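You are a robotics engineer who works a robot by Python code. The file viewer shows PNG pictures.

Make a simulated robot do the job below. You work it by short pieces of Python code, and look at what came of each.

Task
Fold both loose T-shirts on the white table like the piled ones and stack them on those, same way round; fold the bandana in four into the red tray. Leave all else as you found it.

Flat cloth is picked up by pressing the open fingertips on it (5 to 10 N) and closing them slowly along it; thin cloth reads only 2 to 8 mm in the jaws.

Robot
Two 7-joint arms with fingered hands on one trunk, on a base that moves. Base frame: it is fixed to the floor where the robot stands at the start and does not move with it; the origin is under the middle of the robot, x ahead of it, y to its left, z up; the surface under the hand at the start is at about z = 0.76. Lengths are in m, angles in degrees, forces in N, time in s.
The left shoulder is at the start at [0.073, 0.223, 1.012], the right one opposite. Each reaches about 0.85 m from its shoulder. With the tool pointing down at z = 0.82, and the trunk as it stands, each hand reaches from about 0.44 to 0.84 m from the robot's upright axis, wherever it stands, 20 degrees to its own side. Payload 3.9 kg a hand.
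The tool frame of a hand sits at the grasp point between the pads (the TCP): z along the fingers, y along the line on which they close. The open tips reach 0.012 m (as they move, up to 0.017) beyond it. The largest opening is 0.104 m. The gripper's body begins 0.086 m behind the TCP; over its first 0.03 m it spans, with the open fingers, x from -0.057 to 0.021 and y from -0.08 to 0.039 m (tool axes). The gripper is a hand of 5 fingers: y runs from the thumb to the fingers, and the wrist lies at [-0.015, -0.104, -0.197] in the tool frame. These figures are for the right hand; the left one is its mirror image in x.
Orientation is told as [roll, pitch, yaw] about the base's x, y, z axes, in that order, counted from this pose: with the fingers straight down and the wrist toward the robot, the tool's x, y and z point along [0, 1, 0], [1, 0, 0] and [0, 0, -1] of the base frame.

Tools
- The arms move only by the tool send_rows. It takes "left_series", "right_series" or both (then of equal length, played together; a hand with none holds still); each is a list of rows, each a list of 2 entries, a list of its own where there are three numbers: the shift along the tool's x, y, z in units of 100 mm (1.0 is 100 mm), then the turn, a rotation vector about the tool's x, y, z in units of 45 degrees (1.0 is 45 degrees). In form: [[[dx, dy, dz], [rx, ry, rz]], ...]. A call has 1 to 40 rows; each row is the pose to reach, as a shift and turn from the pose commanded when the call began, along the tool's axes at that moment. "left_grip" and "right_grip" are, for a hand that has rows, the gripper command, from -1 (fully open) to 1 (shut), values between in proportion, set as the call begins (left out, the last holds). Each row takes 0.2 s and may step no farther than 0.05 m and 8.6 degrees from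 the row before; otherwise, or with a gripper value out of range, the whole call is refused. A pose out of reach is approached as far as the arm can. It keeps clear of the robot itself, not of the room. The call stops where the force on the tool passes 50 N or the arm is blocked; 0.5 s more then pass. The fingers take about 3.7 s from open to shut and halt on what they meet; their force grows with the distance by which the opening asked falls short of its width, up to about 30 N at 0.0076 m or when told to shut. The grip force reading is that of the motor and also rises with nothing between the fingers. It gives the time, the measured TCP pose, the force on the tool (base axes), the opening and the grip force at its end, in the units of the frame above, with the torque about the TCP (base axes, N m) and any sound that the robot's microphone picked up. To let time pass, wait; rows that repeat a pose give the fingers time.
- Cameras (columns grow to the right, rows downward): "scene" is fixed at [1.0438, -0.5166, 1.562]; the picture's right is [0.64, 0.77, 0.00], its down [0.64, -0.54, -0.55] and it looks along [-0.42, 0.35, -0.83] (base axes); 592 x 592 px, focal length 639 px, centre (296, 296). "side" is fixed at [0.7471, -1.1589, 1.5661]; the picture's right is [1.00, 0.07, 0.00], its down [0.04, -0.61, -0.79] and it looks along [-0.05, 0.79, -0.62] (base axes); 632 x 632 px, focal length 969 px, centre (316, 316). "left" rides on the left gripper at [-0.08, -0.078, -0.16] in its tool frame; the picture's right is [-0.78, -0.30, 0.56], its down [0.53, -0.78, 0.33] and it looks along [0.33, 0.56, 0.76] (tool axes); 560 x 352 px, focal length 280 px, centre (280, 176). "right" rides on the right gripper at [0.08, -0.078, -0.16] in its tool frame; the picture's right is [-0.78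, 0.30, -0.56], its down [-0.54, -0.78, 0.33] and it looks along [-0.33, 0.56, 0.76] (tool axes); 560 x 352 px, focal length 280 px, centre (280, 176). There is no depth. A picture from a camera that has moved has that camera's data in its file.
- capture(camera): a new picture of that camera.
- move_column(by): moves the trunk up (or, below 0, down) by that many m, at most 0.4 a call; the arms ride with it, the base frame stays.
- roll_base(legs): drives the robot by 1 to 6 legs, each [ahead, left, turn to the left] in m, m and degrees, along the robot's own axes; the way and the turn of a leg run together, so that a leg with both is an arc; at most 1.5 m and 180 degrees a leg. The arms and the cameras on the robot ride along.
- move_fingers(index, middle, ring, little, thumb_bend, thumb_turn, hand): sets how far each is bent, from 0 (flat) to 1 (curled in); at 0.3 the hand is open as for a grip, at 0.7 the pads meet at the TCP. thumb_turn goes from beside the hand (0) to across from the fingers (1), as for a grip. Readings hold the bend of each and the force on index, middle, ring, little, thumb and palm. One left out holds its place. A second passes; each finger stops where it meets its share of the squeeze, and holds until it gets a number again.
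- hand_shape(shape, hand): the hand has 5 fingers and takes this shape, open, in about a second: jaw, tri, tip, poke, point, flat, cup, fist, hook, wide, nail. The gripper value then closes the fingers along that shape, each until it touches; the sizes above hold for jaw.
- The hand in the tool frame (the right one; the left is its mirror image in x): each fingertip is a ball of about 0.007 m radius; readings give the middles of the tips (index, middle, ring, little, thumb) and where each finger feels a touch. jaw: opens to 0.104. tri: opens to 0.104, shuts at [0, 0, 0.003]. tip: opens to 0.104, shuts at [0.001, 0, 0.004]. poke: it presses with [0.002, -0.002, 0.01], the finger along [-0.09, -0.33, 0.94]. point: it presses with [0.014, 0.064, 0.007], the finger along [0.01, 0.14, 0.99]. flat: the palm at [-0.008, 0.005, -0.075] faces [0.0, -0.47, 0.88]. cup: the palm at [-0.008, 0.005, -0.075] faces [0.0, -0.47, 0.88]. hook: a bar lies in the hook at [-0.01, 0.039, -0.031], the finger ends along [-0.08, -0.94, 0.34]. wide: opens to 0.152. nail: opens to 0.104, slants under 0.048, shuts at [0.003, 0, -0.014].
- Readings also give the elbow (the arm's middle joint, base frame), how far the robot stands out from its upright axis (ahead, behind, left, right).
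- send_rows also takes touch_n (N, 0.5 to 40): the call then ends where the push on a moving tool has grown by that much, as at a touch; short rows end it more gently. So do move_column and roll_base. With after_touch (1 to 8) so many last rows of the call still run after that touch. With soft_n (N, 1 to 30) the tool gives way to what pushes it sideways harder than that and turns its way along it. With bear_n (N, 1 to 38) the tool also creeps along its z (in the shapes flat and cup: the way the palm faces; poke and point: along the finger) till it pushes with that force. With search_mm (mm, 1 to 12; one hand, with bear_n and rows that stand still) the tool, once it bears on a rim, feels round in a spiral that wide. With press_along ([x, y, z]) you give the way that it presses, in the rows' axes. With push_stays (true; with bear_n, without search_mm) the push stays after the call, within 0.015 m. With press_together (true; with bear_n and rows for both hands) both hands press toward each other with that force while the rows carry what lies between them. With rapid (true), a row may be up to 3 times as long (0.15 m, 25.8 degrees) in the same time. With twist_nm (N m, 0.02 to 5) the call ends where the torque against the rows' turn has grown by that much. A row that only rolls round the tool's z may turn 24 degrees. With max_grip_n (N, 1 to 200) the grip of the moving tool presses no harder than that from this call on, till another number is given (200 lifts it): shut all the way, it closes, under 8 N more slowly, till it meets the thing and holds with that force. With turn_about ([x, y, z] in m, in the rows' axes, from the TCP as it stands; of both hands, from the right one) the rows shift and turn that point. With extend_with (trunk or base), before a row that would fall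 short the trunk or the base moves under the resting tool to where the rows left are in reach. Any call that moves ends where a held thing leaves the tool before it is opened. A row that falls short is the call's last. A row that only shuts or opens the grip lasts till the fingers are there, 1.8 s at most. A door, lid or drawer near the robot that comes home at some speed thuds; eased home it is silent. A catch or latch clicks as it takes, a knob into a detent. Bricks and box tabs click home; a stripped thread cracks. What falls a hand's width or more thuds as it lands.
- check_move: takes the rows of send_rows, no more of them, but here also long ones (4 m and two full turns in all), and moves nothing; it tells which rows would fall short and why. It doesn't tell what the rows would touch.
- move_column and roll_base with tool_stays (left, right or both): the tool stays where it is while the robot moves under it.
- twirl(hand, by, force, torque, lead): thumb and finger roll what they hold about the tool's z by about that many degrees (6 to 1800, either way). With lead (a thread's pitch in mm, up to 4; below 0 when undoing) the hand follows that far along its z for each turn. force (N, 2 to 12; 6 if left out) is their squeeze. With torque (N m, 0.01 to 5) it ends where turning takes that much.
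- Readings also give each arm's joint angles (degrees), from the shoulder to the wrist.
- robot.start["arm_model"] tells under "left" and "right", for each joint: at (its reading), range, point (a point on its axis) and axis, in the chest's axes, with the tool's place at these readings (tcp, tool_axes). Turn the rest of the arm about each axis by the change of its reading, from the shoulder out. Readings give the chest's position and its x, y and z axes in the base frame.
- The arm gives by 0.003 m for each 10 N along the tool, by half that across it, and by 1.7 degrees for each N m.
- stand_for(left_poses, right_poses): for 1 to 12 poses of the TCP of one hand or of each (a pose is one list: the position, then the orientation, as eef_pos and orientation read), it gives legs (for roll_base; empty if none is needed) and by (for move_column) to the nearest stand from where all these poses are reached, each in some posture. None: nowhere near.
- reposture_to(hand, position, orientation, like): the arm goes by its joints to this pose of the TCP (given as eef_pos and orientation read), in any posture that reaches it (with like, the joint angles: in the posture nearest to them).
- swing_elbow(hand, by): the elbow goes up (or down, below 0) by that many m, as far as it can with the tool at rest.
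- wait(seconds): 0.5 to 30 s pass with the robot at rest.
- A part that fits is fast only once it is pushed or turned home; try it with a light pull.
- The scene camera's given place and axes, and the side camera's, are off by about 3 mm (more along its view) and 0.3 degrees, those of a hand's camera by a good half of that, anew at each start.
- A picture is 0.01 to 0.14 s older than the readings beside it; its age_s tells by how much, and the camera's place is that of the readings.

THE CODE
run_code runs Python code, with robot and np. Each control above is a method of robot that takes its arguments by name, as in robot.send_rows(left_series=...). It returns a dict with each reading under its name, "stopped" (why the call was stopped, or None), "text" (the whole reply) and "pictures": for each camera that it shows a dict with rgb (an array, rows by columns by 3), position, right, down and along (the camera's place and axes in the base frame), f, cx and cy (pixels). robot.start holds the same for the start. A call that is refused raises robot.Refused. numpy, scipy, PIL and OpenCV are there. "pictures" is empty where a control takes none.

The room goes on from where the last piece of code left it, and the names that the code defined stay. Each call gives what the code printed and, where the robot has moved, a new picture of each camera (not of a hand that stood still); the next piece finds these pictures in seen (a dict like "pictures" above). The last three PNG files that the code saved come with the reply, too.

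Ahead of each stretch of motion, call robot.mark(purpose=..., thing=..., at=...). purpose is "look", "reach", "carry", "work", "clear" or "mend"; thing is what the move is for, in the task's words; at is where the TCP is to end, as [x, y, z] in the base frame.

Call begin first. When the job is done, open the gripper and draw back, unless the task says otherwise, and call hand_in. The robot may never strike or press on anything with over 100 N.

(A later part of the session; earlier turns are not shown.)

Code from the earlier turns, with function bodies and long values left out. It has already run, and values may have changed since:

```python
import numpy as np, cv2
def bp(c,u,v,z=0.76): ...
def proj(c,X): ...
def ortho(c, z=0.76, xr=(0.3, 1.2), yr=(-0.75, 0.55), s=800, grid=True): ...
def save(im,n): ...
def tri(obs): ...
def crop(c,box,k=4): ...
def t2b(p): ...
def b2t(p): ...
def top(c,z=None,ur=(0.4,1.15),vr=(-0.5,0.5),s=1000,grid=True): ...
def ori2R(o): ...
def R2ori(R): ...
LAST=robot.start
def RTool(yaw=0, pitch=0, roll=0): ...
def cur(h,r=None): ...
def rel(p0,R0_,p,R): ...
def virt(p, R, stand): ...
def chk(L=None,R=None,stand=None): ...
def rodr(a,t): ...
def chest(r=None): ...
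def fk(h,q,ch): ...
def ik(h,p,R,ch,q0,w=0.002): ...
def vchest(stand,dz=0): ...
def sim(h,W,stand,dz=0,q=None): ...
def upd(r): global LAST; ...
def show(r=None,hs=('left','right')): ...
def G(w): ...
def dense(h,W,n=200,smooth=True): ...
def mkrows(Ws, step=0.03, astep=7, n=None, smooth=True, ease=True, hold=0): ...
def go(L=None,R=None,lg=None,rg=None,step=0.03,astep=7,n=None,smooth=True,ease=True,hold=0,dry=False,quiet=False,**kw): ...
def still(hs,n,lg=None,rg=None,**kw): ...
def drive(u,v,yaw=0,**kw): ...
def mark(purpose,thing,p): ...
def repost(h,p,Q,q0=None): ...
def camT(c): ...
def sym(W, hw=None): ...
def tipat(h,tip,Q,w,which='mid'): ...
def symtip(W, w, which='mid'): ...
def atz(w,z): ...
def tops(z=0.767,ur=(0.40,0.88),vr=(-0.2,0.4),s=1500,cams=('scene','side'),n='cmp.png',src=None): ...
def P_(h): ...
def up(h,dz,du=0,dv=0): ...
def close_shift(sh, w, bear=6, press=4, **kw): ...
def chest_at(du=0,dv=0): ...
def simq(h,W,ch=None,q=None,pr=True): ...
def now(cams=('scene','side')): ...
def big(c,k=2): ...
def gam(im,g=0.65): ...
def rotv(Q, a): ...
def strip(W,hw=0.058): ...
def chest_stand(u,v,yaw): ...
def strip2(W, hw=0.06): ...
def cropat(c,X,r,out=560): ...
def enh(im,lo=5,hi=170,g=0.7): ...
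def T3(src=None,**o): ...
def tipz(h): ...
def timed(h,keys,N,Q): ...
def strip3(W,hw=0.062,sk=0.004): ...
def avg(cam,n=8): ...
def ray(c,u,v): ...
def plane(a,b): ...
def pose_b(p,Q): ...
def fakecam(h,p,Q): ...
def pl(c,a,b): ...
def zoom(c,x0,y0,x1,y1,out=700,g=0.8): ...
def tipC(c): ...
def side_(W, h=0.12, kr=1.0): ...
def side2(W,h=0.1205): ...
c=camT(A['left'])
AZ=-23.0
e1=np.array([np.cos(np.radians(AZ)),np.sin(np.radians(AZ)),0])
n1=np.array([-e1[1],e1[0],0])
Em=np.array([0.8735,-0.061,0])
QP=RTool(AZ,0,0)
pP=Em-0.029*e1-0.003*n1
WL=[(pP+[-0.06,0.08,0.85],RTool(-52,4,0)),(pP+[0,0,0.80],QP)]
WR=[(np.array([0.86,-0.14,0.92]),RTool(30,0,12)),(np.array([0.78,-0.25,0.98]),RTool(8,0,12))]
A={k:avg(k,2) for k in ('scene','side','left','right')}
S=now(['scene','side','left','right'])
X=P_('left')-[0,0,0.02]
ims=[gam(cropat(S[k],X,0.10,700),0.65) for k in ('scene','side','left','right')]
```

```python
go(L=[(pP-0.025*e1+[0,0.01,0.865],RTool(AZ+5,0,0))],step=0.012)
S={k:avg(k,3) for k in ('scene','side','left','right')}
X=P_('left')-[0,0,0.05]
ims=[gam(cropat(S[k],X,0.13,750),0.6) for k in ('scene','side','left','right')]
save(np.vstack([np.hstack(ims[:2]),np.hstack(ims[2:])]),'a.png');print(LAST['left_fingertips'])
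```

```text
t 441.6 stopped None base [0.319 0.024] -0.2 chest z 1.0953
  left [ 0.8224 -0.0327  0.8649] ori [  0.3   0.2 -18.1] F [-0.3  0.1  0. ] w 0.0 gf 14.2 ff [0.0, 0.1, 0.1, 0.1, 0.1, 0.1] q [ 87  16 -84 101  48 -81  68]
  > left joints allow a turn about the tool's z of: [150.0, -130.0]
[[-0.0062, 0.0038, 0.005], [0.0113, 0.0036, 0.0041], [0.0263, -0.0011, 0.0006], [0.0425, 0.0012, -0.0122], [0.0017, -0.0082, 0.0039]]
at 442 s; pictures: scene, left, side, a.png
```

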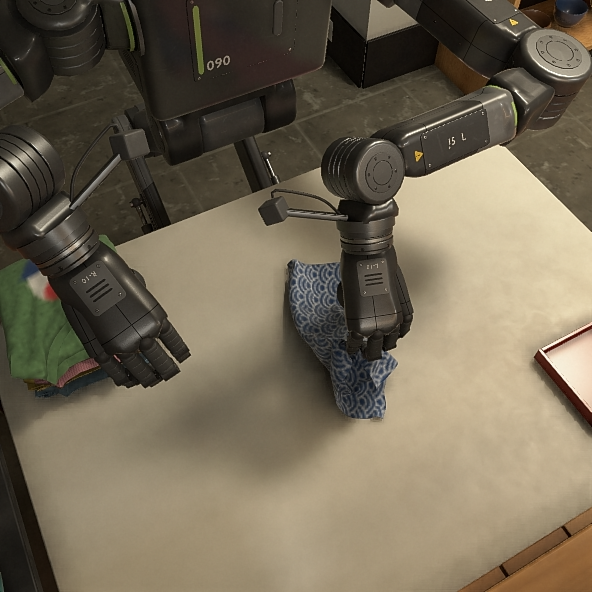

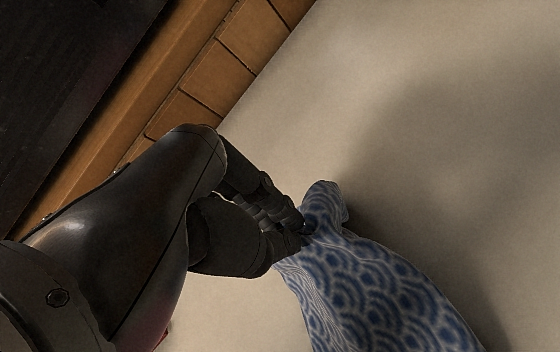

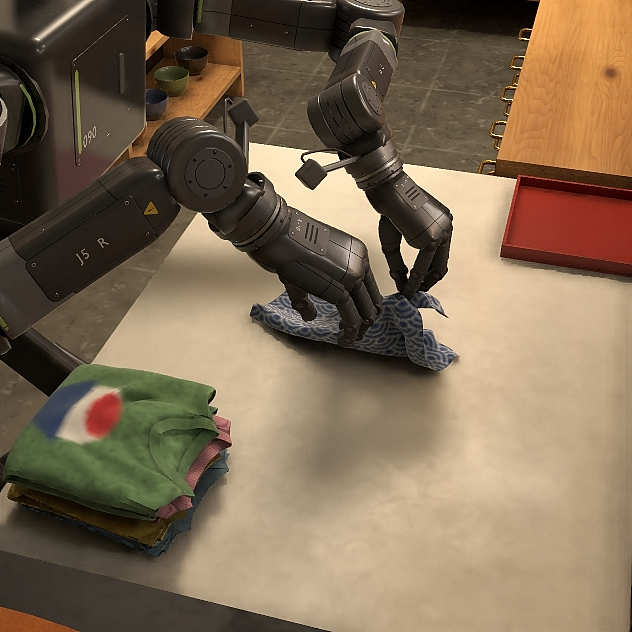

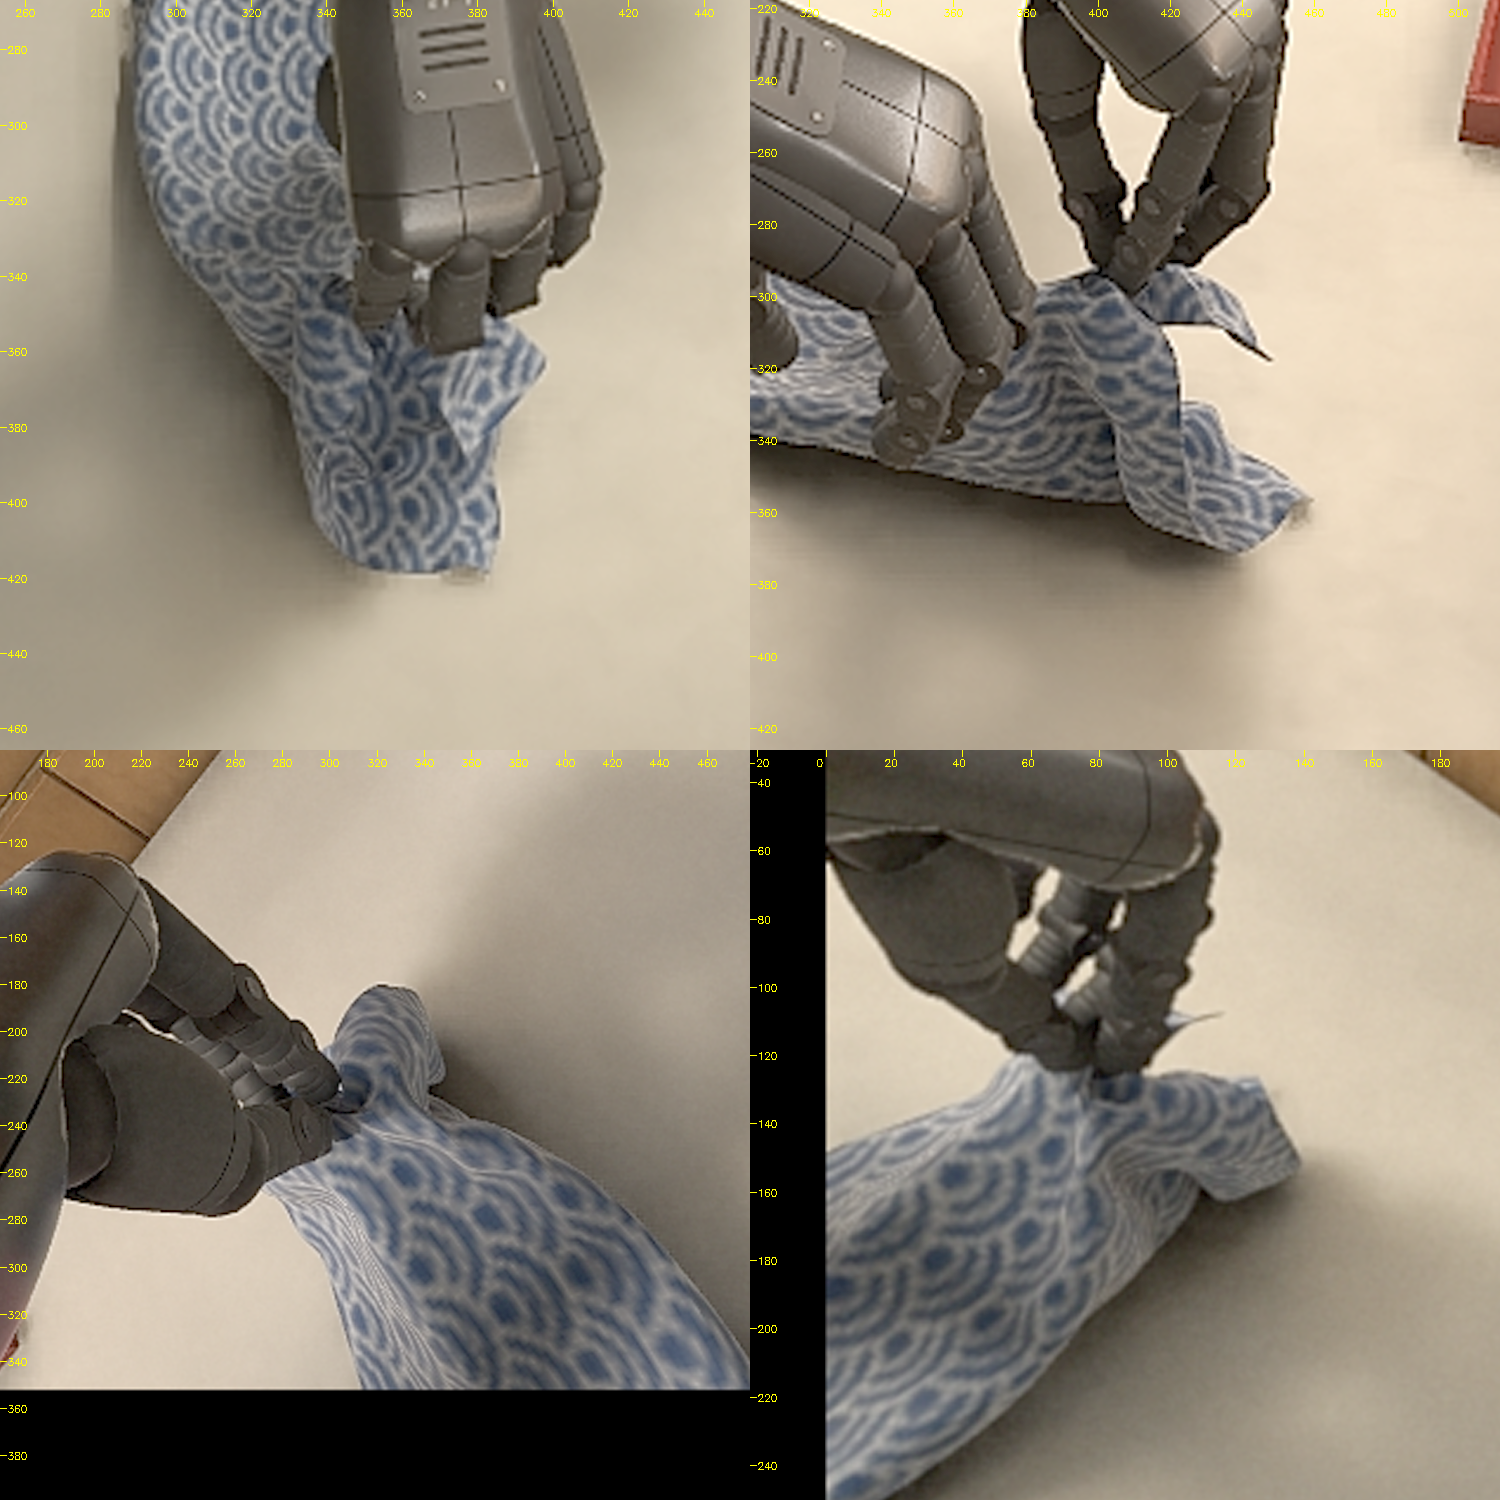

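```python
print('low corner');lc=T3(S,scene=(384,418),side=(459,356.5))
print('top corner');T3(S,scene=(378,387),side=(448,317))
print('near fold corner');T3(S,scene=(290,262),side=(252,310))
print('low far edge');T3(S,scene=(352,419),side=(440,371))
print(np.round([(lc-Em)@e1,(lc-Em)@n1],3))
save(np.hstack([gam(top(S[k],0.765,(0.56,0.94),(-0.16,0.15),1900),0.7) for k in ('scene','side')]),'cmp.png')
```

```text
low corner
[ 0.888 -0.019  0.763] [[0.3, 1.0], [-0.9, -0.6]]
top corner
[ 0.87  -0.024  0.828] [[0.4, 1.4], [-1.1, -0.8]]
near fold corner
[ 0.608 -0.014  0.775] [[0.1, 0.6], [-0.5, -0.5]]
low far edge
[ 0.871 -0.058  0.767] [[0.2, 0.8], [-0.7, -0.5]]
[-0.003  0.045]
at 442 s; pictures: cmp.png
```

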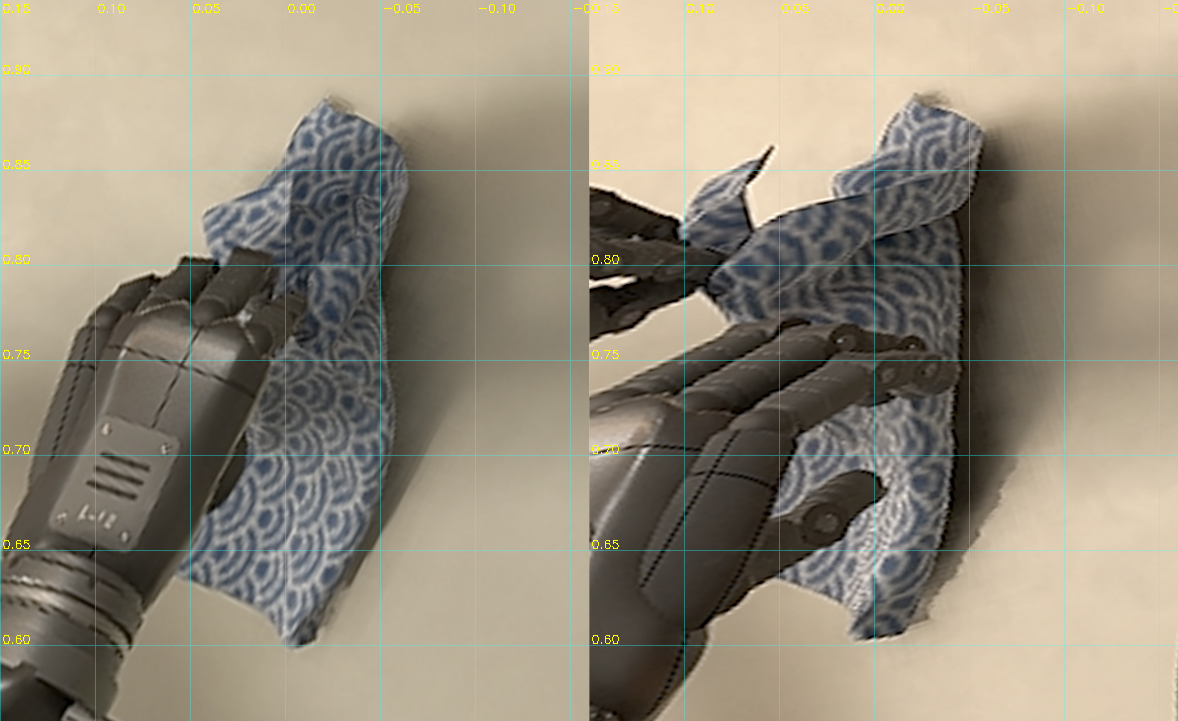

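```python
mark('mend','bandana: lay the top layer back',Em-0.033*e1-0.024*n1+[0,0,0.783])
go(L=[(Em-0.042*e1-0.012*n1+[0,0,0.83],RTool(AZ+2,0,0)),(Em-0.034*e1-0.024*n1+[0,0,0.80],QP),(Em-0.033*e1-0.024*n1+[0,0,0.783],QP)],step=0.011)
S={k:avg(k,2) for k in ('scene','side','left','right')}
X=P_('left')-0.03*e1
ims=[gam(cropat(S[k],X,0.13,750),0.6) for k in ('scene','side','left','right')]
save(np.vstack([np.hstack(ims[:2]),np.hstack(ims[2:])]),'a.png')
```

```text
t 444.1 stopped None base [0.319 0.024] -0.2 chest z 1.0958
  left [ 0.8343 -0.0709  0.7834] ori [  0.   -0.3 -22.7] F [-0.2 -0.1  0.2] w 0.0 gf 13.9 ff [0.0, 0.0, 0.1, 0.0, 0.1, 0.1] q [ 80  10 -89  91  40 -69  65]
  > left joints allow a turn about the tool's z of: [120.0, -100.0]
at 444 s; pictures: scene, left, side, a.png
```

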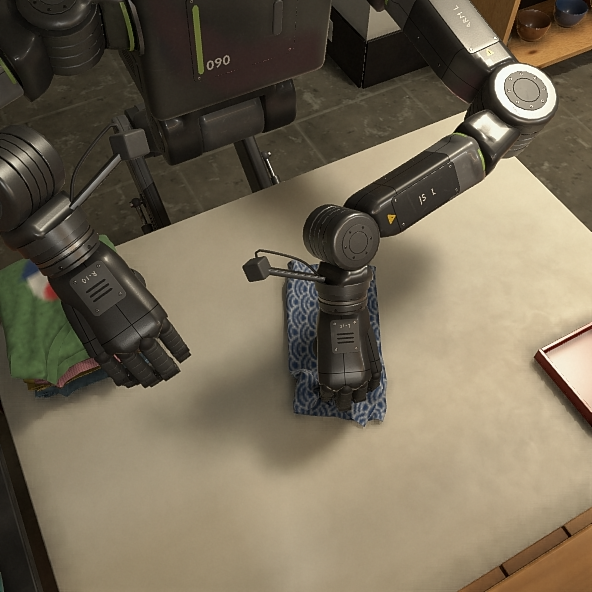

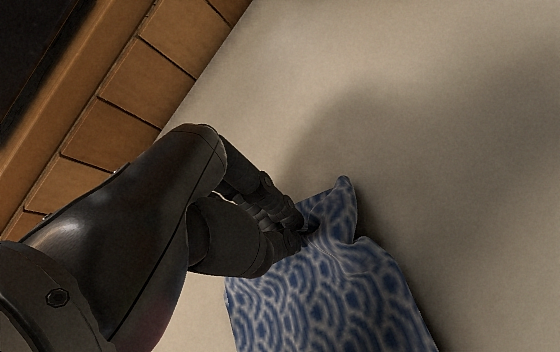

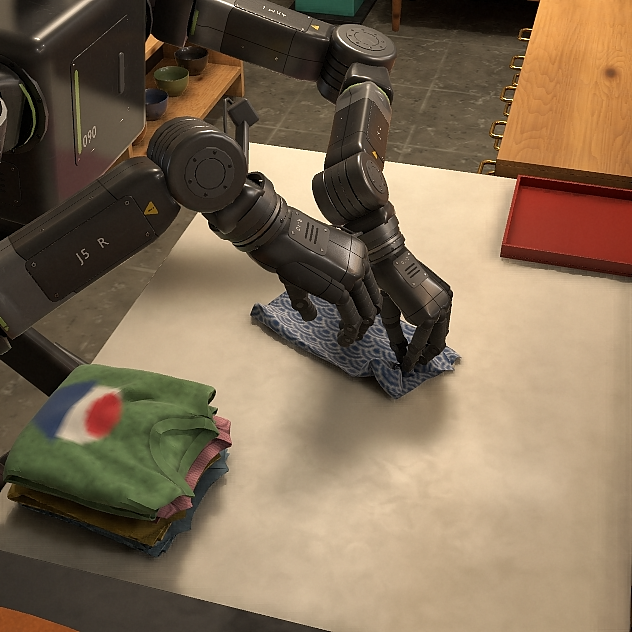

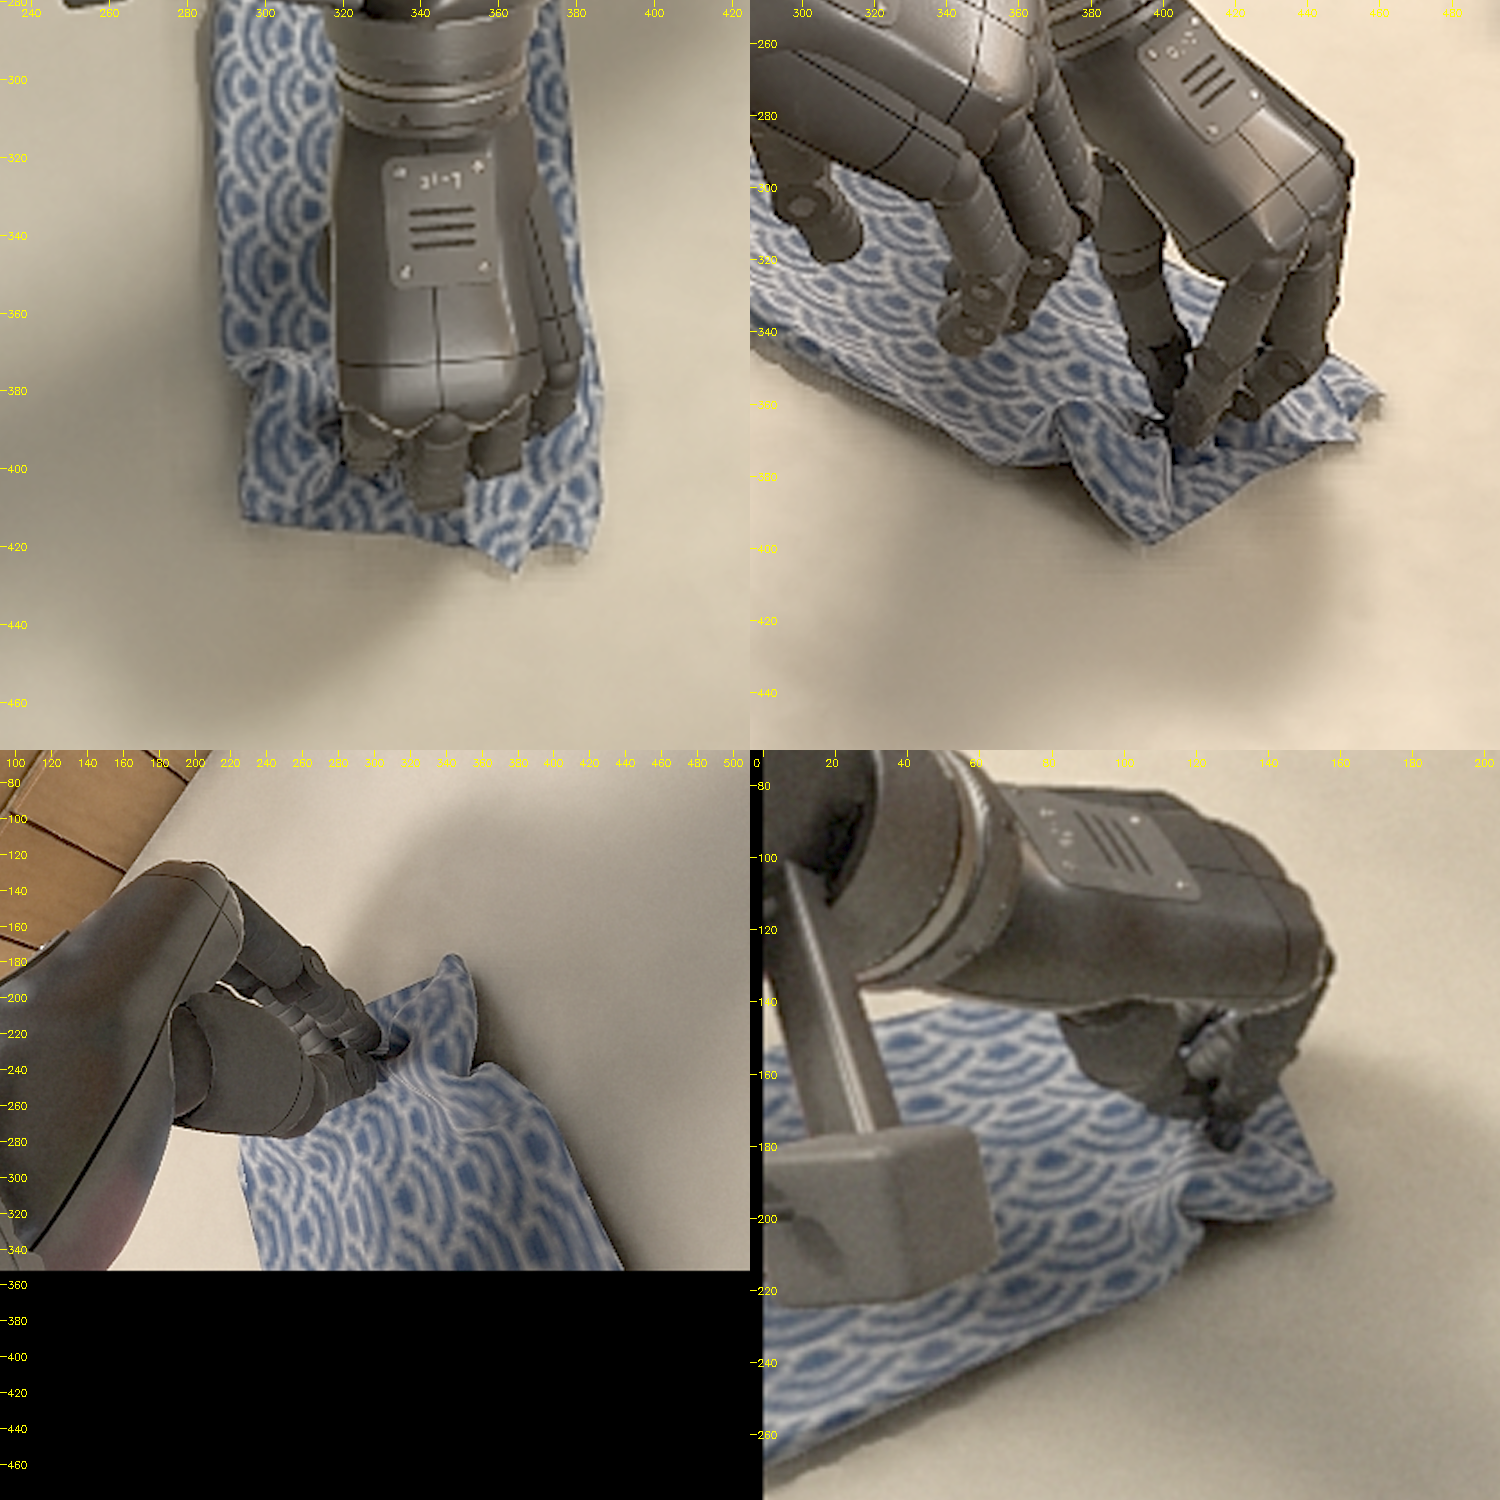

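```python
p0=P_('left').copy();p0[2]=0.7745
go(L=[(p0,QP)],n=2,quiet=True)
go(L=[(p0+[0,0,-0.0002],QP)],lg=G(0.042),n=4,hold=5)
mark('clear','bandana',p0-0.07*e1+[0,0,0.05])
go(L=[(p0+[0,0,0.025],QP),(p0-0.07*e1+0.015*n1+[0,0,0.05],QP)],lg=G(0.06),step=0.018)
S={k:avg(k,2) for k in ('scene','side','left','right')}
X=P_('left')-[0,0,0.05]+0.03*e1
ims=[gam(cropat(S[k],X,0.15,750),0.6) for k in ('scene','side','left','right')]
save(np.vstack([np.hstack(ims[:2]),np.hstack(ims[2:])]),'a.png')
```

```text
t 446.6 stopped None base [0.319 0.024] -0.2 chest z 1.0958
  left [ 0.8345 -0.0713  0.7738] ori [  0.1  -0.2 -22.8] F [-0.6  0.3  0.5] w 0.0413 gf 0.0 ff [0.0, 0.1, 0.0, 0.1, 0.0, 0.0] q [ 79  10 -90  90  39 -69  65]
  > left joints allow a turn about the tool's z of: [110.0, -90.0]
t 448.7 stopped None base [0.319 0.024] -0.2 chest z 1.0959
  left [ 0.7758 -0.0292  0.8248] ori [  0.1  -0.2 -23.2] F [-0.3  0.  -0.2] w 0.0602 gf 0.1 ff [0.1, 0.0, 0.1, 0.0, 0.1, 0.0] q [ 82  19 -87 110  42 -79  70]
  > left joints allow a turn about the tool's z of: [210.0, -120.0]
at 449 s; pictures: scene, left, side, a.png
```

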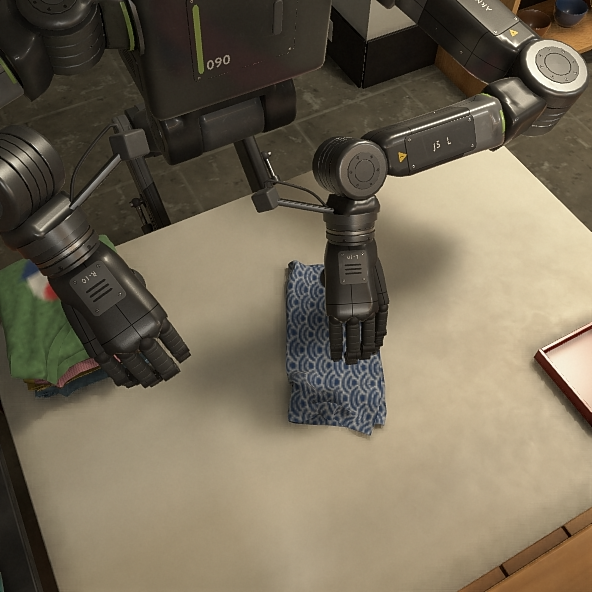

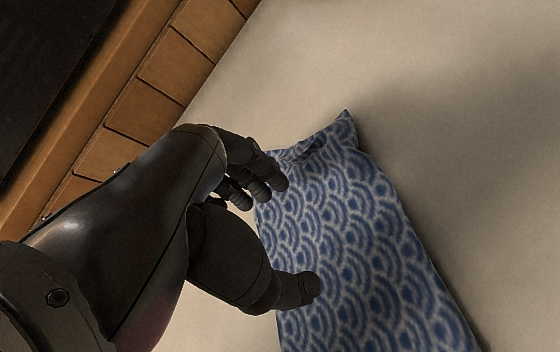

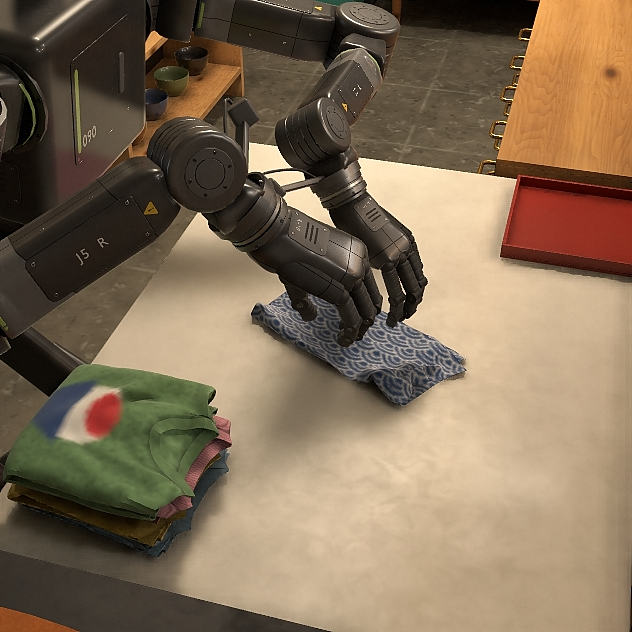

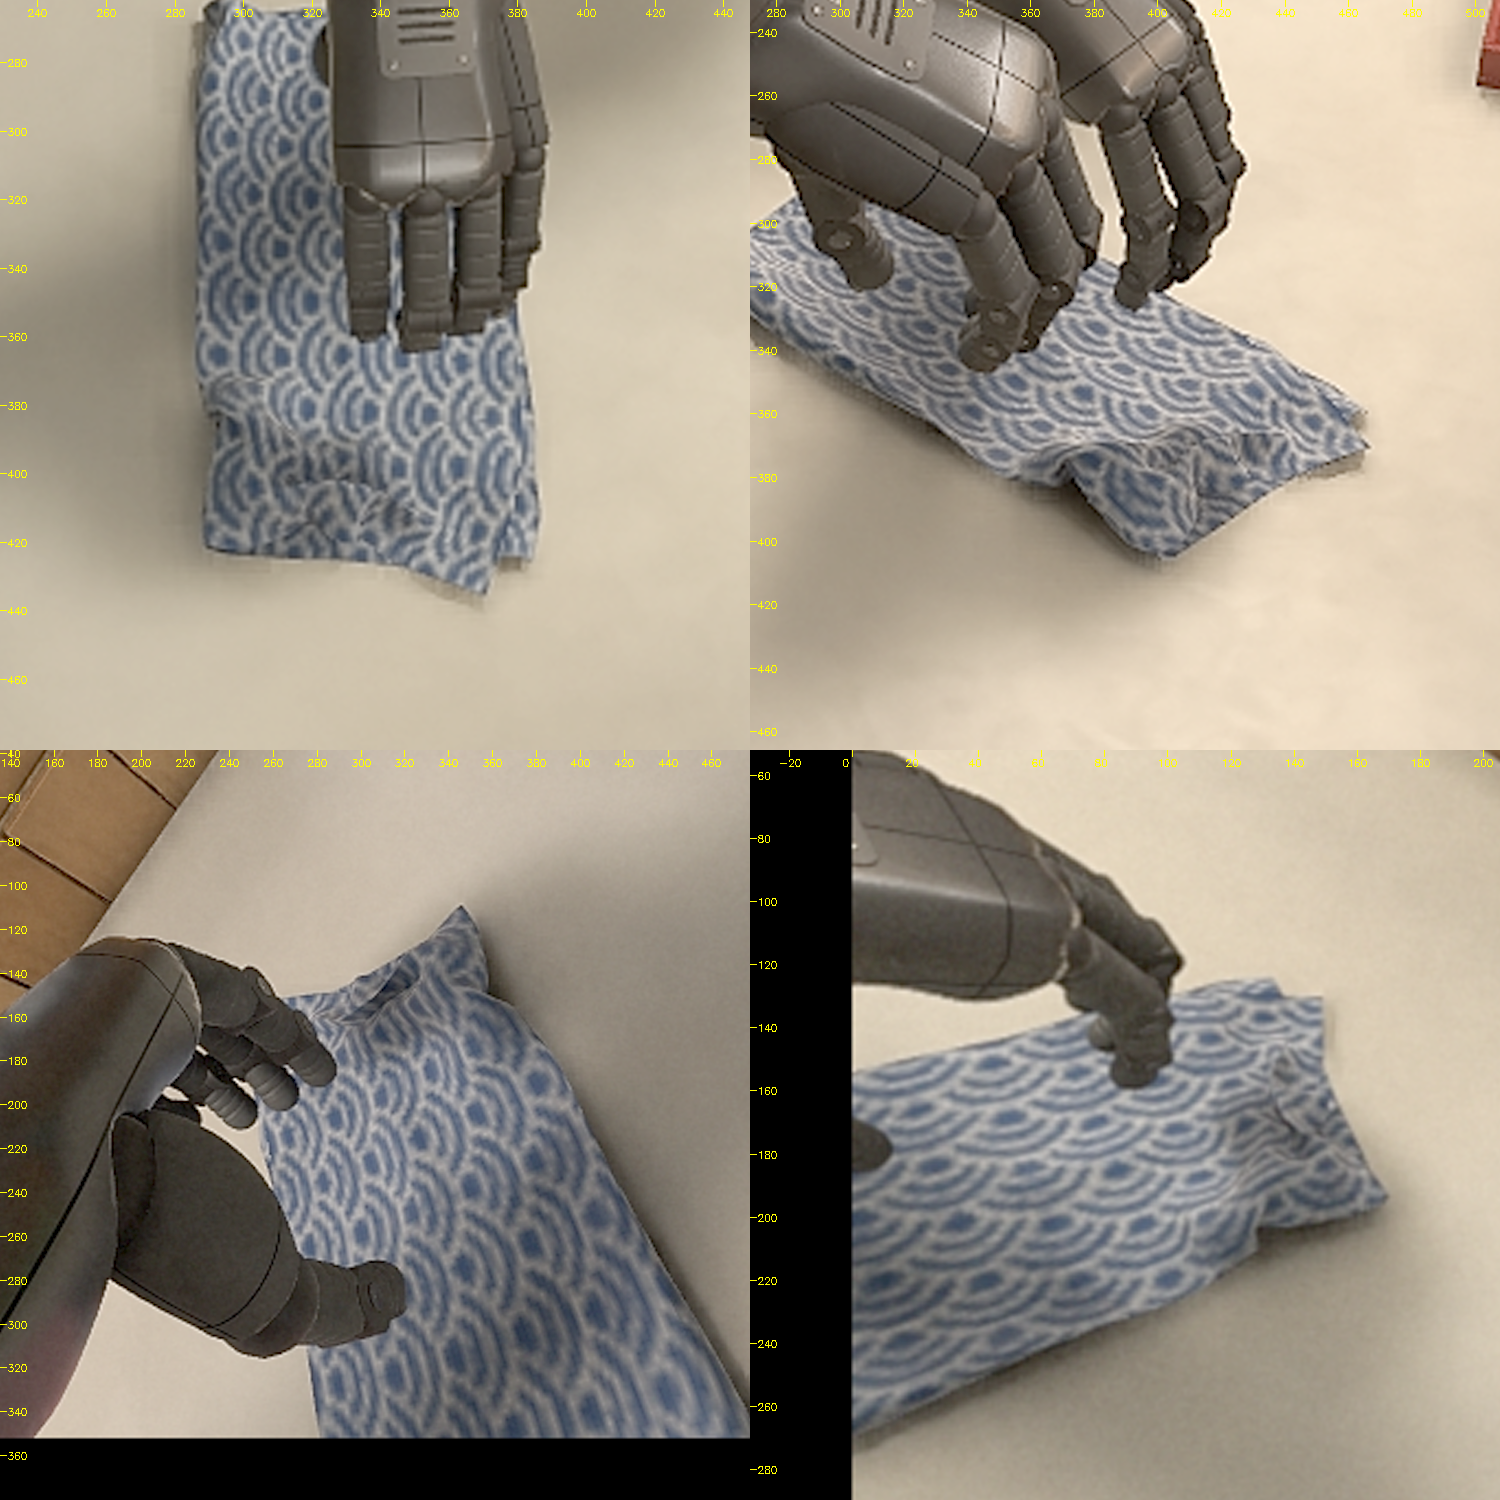

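```python
save(np.hstack([gam(top(S[k],0.767,(0.57,0.92),(-0.16,0.14),2000),0.7) for k in ('scene','side','left')]),'cmp.png')
T3(S,scene=(371,436),side=(466,370));T3(S,scene=(385,425),side=(465,360));T3(S,scene=(289,422),side=(401,405),left=(347,109));T3(S,scene=(292,383),side=(372,375),left=(358,146))
```

```text
[ 0.902 -0.048  0.768] [[0.1, 0.4], [-0.4, -0.2]]
[ 0.897 -0.022  0.762] [[0.3, 0.9], [-0.8, -0.5]]
[ 0.837 -0.136  0.771] [[-0.4, 1.3], [-0.9, -0.9], [-0.5, 0.6]]
[ 0.795 -0.109  0.785] [[-0.2, 1.0], [-0.8, -0.6], [-0.6, 0.4]]
at 449 s; pictures: cmp.png
```

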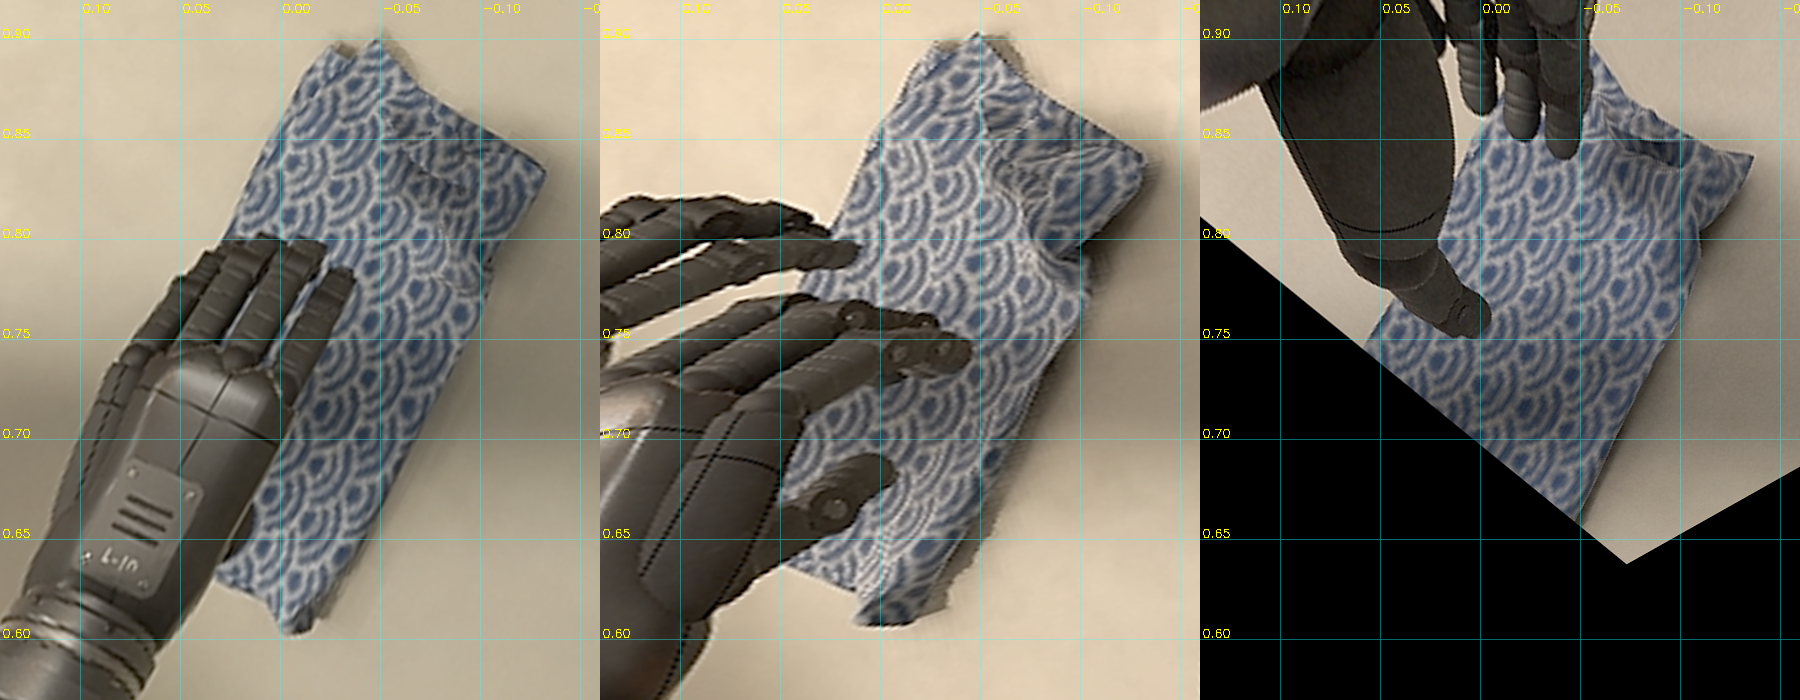

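```python
AZ=-27.0;e1=np.array([np.cos(np.radians(AZ)),np.sin(np.radians(AZ)),0]);n1=np.array([-e1[1],e1[0],0])
Ff=np.array([0.837,-0.136,0])
QPin=RTool(AZ,0,0);pPin=np.array([0.696,0.014,0])
QS=RTool(AZ+90,0,-3);s0=Ff-0.078*e1+0.038*n1;s1=Ff+0.022*e1+0.038*n1
WL=[(pPin+[0.01,-0.005,0.815],QPin),(pPin+[0,0,0.779],QPin)]
WR=[(s0+[0,-0.06,0.86],RTool(48,0,3)),(s0+[0,0,0.795],QS)]
_=simq('left',WL);_=simq('right',WR+[(s1+[0,0,0.775],QS)])
mark('mend','bandana: hold it down and smooth the ridge',pPin+[0,0,0.774])
go(L=WL,R=WR,lg=G(0.04),rg=G(0.03),step=0.022,astep=6,quiet=True)
still(['left'],5,bear_n=6,push_stays=True)
S=now(['scene','side','left','right'])
X=s0+[0,0,0.79]
ims=[gam(cropat(S[k],X,0.12,600),0.6) for k in ('scene','side','right')]
save(np.hstack(ims),'a.png')
```

```text
left [0.706 0.009 0.815] [ 83  27 -93 126  39 -80  77] err 0.000 0.0 elbow [0.66 0.37 1.02] wrist [0.62 0.07 1.01]
left [0.696 0.014 0.779] [ 78  28 -96 126  32 -78  78] err 0.000 0.0 elbow [0.65 0.38 0.99] wrist [0.61 0.07 0.98]
right [ 0.785 -0.127  0.86 ] [ 70  53 -63 114  75 -64   9] err 0.000 0.0 elbow [ 0.55 -0.46  1.  ] wrist [ 0.73 -0.22  1.06]
right [ 0.785 -0.067  0.795] [ 66  44 -70 110  68 -58  -3] err 0.000 0.0 elbow [ 0.58 -0.42  0.97] wrist [ 0.74 -0.16  0.99]
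right [ 0.874 -0.112  0.775] [ 67  39 -67  87  79 -57 -25] err 0.000 0.0 elbow [ 0.59 -0.4   0.97] wrist [ 0.83 -0.21  0.97]
t 453.6 stopped None base [0.319 0.024] -0.2 chest z 1.096
  left [0.6964 0.0134 0.7725] ori [  0.1   0.2 -27. ] F [-1.1  1.1  7.5] w 0.0396 gf 0.1 ff [0.0, 0.1, 0.0, 0.1, 0.0, 0.0] q [ 75  27 -95 126  31 -79  76]
  > left joints allow a turn about the tool's z of: [180.0, -100.0]
at 454 s; pictures: scene, right, left, side, a.png
```

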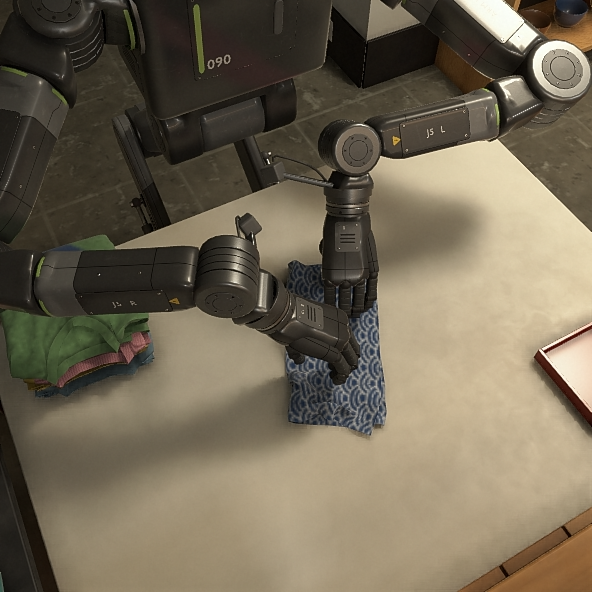

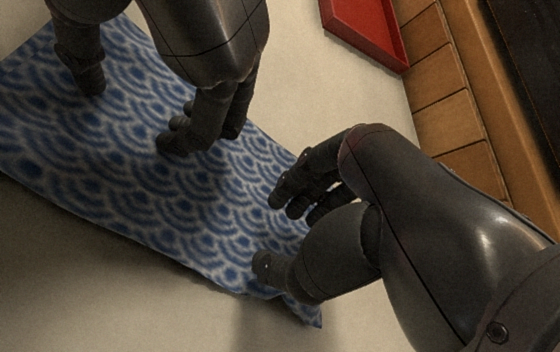

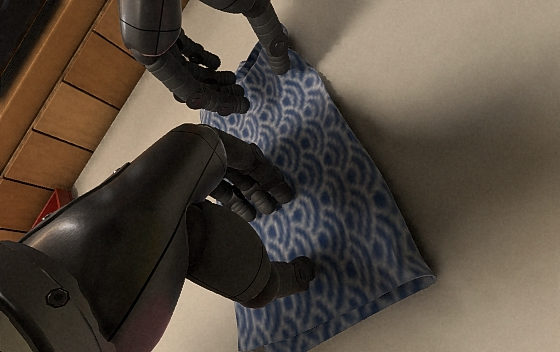

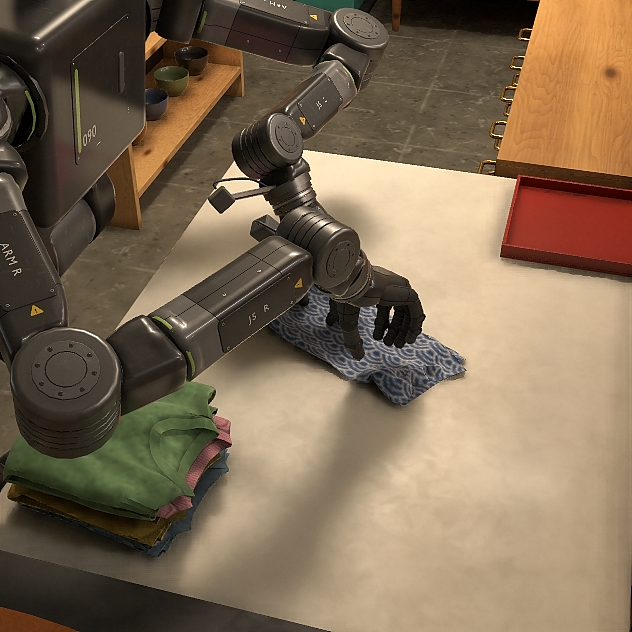

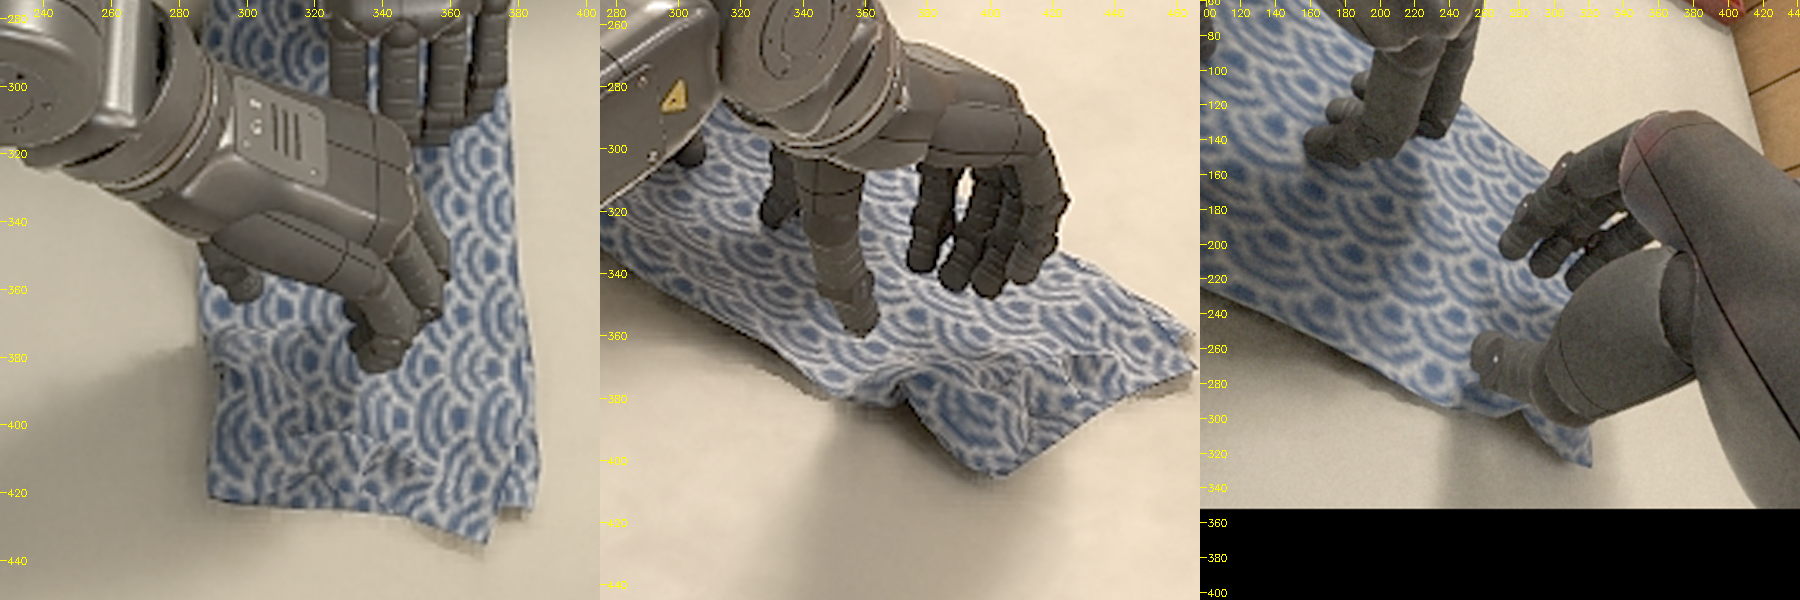

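```python
mark('mend','bandana: smooth the ridge',s1+[0,0,0.775])
go(R=[(s0-0.004*e1+[0,0,0.7745],QS)],step=0.01,quiet=True)
r=go(R=[(s1+[0,0,0.7745],QS)],step=0.011,bear_n=2.5)
go(R=[(s1+0.01*e1+[0,-0.01,0.80],QS),(np.array([0.86,-0.17,0.90]),RTool(35,0,8))],step=0.025,quiet=True)
S={k:avg(k,2) for k in ('scene','side','left','right')}
X=np.array([0.81,-0.06,0.77])
ims=[gam(cropat(S[k],X,0.12,750),0.6) for k in ('scene','side','left','right')]
save(np.vstack([np.hstack(ims[:2]),np.hstack(ims[2:])]),'a.png');show()
```

```text
t 457.7 stopped None base [0.319 0.024] -0.2 chest z 1.096
  right [ 0.8731 -0.1119  0.7736] ori [-3.1 -0.1 63. ] F [-1.4  1.7  2.4] w 0.029 gf 0.0 ff [0.0, 0.1, 0.0, 0.1, 0.1, 0.0] q [ 67  39 -66  87  79 -57 -25]
  > right joints allow a turn about the tool's z of: [120.0, -130.0]
t 459.8 stopped None base [0.319 0.024] -0.2 chest z 1.0957
  left [0.6957 0.0133 0.7728] ori [  0.1   0.1 -27. ] F [-0.8  0.2  7.4] w 0.0375 gf 0.1 ff [0.0, 0.0, 0.1, 0.1, 0.0, 0.1] q [ 75  28 -95 126  30 -79  76]
  right [ 0.8599 -0.1698  0.8994] ori [ 8.  -0.2 35.1] F [ 1.1  0.4 -0.4] w 0.0308 gf 0.1 ff [0.1, 0.0, 0.0, 0.0, 0.0, 0.0] q [ 75  51 -60  99  80 -67  10]
  > right joints allow a turn about the tool's z of: [190.0, -110.0]
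at 460 s; pictures: scene, right, side, a.png
```

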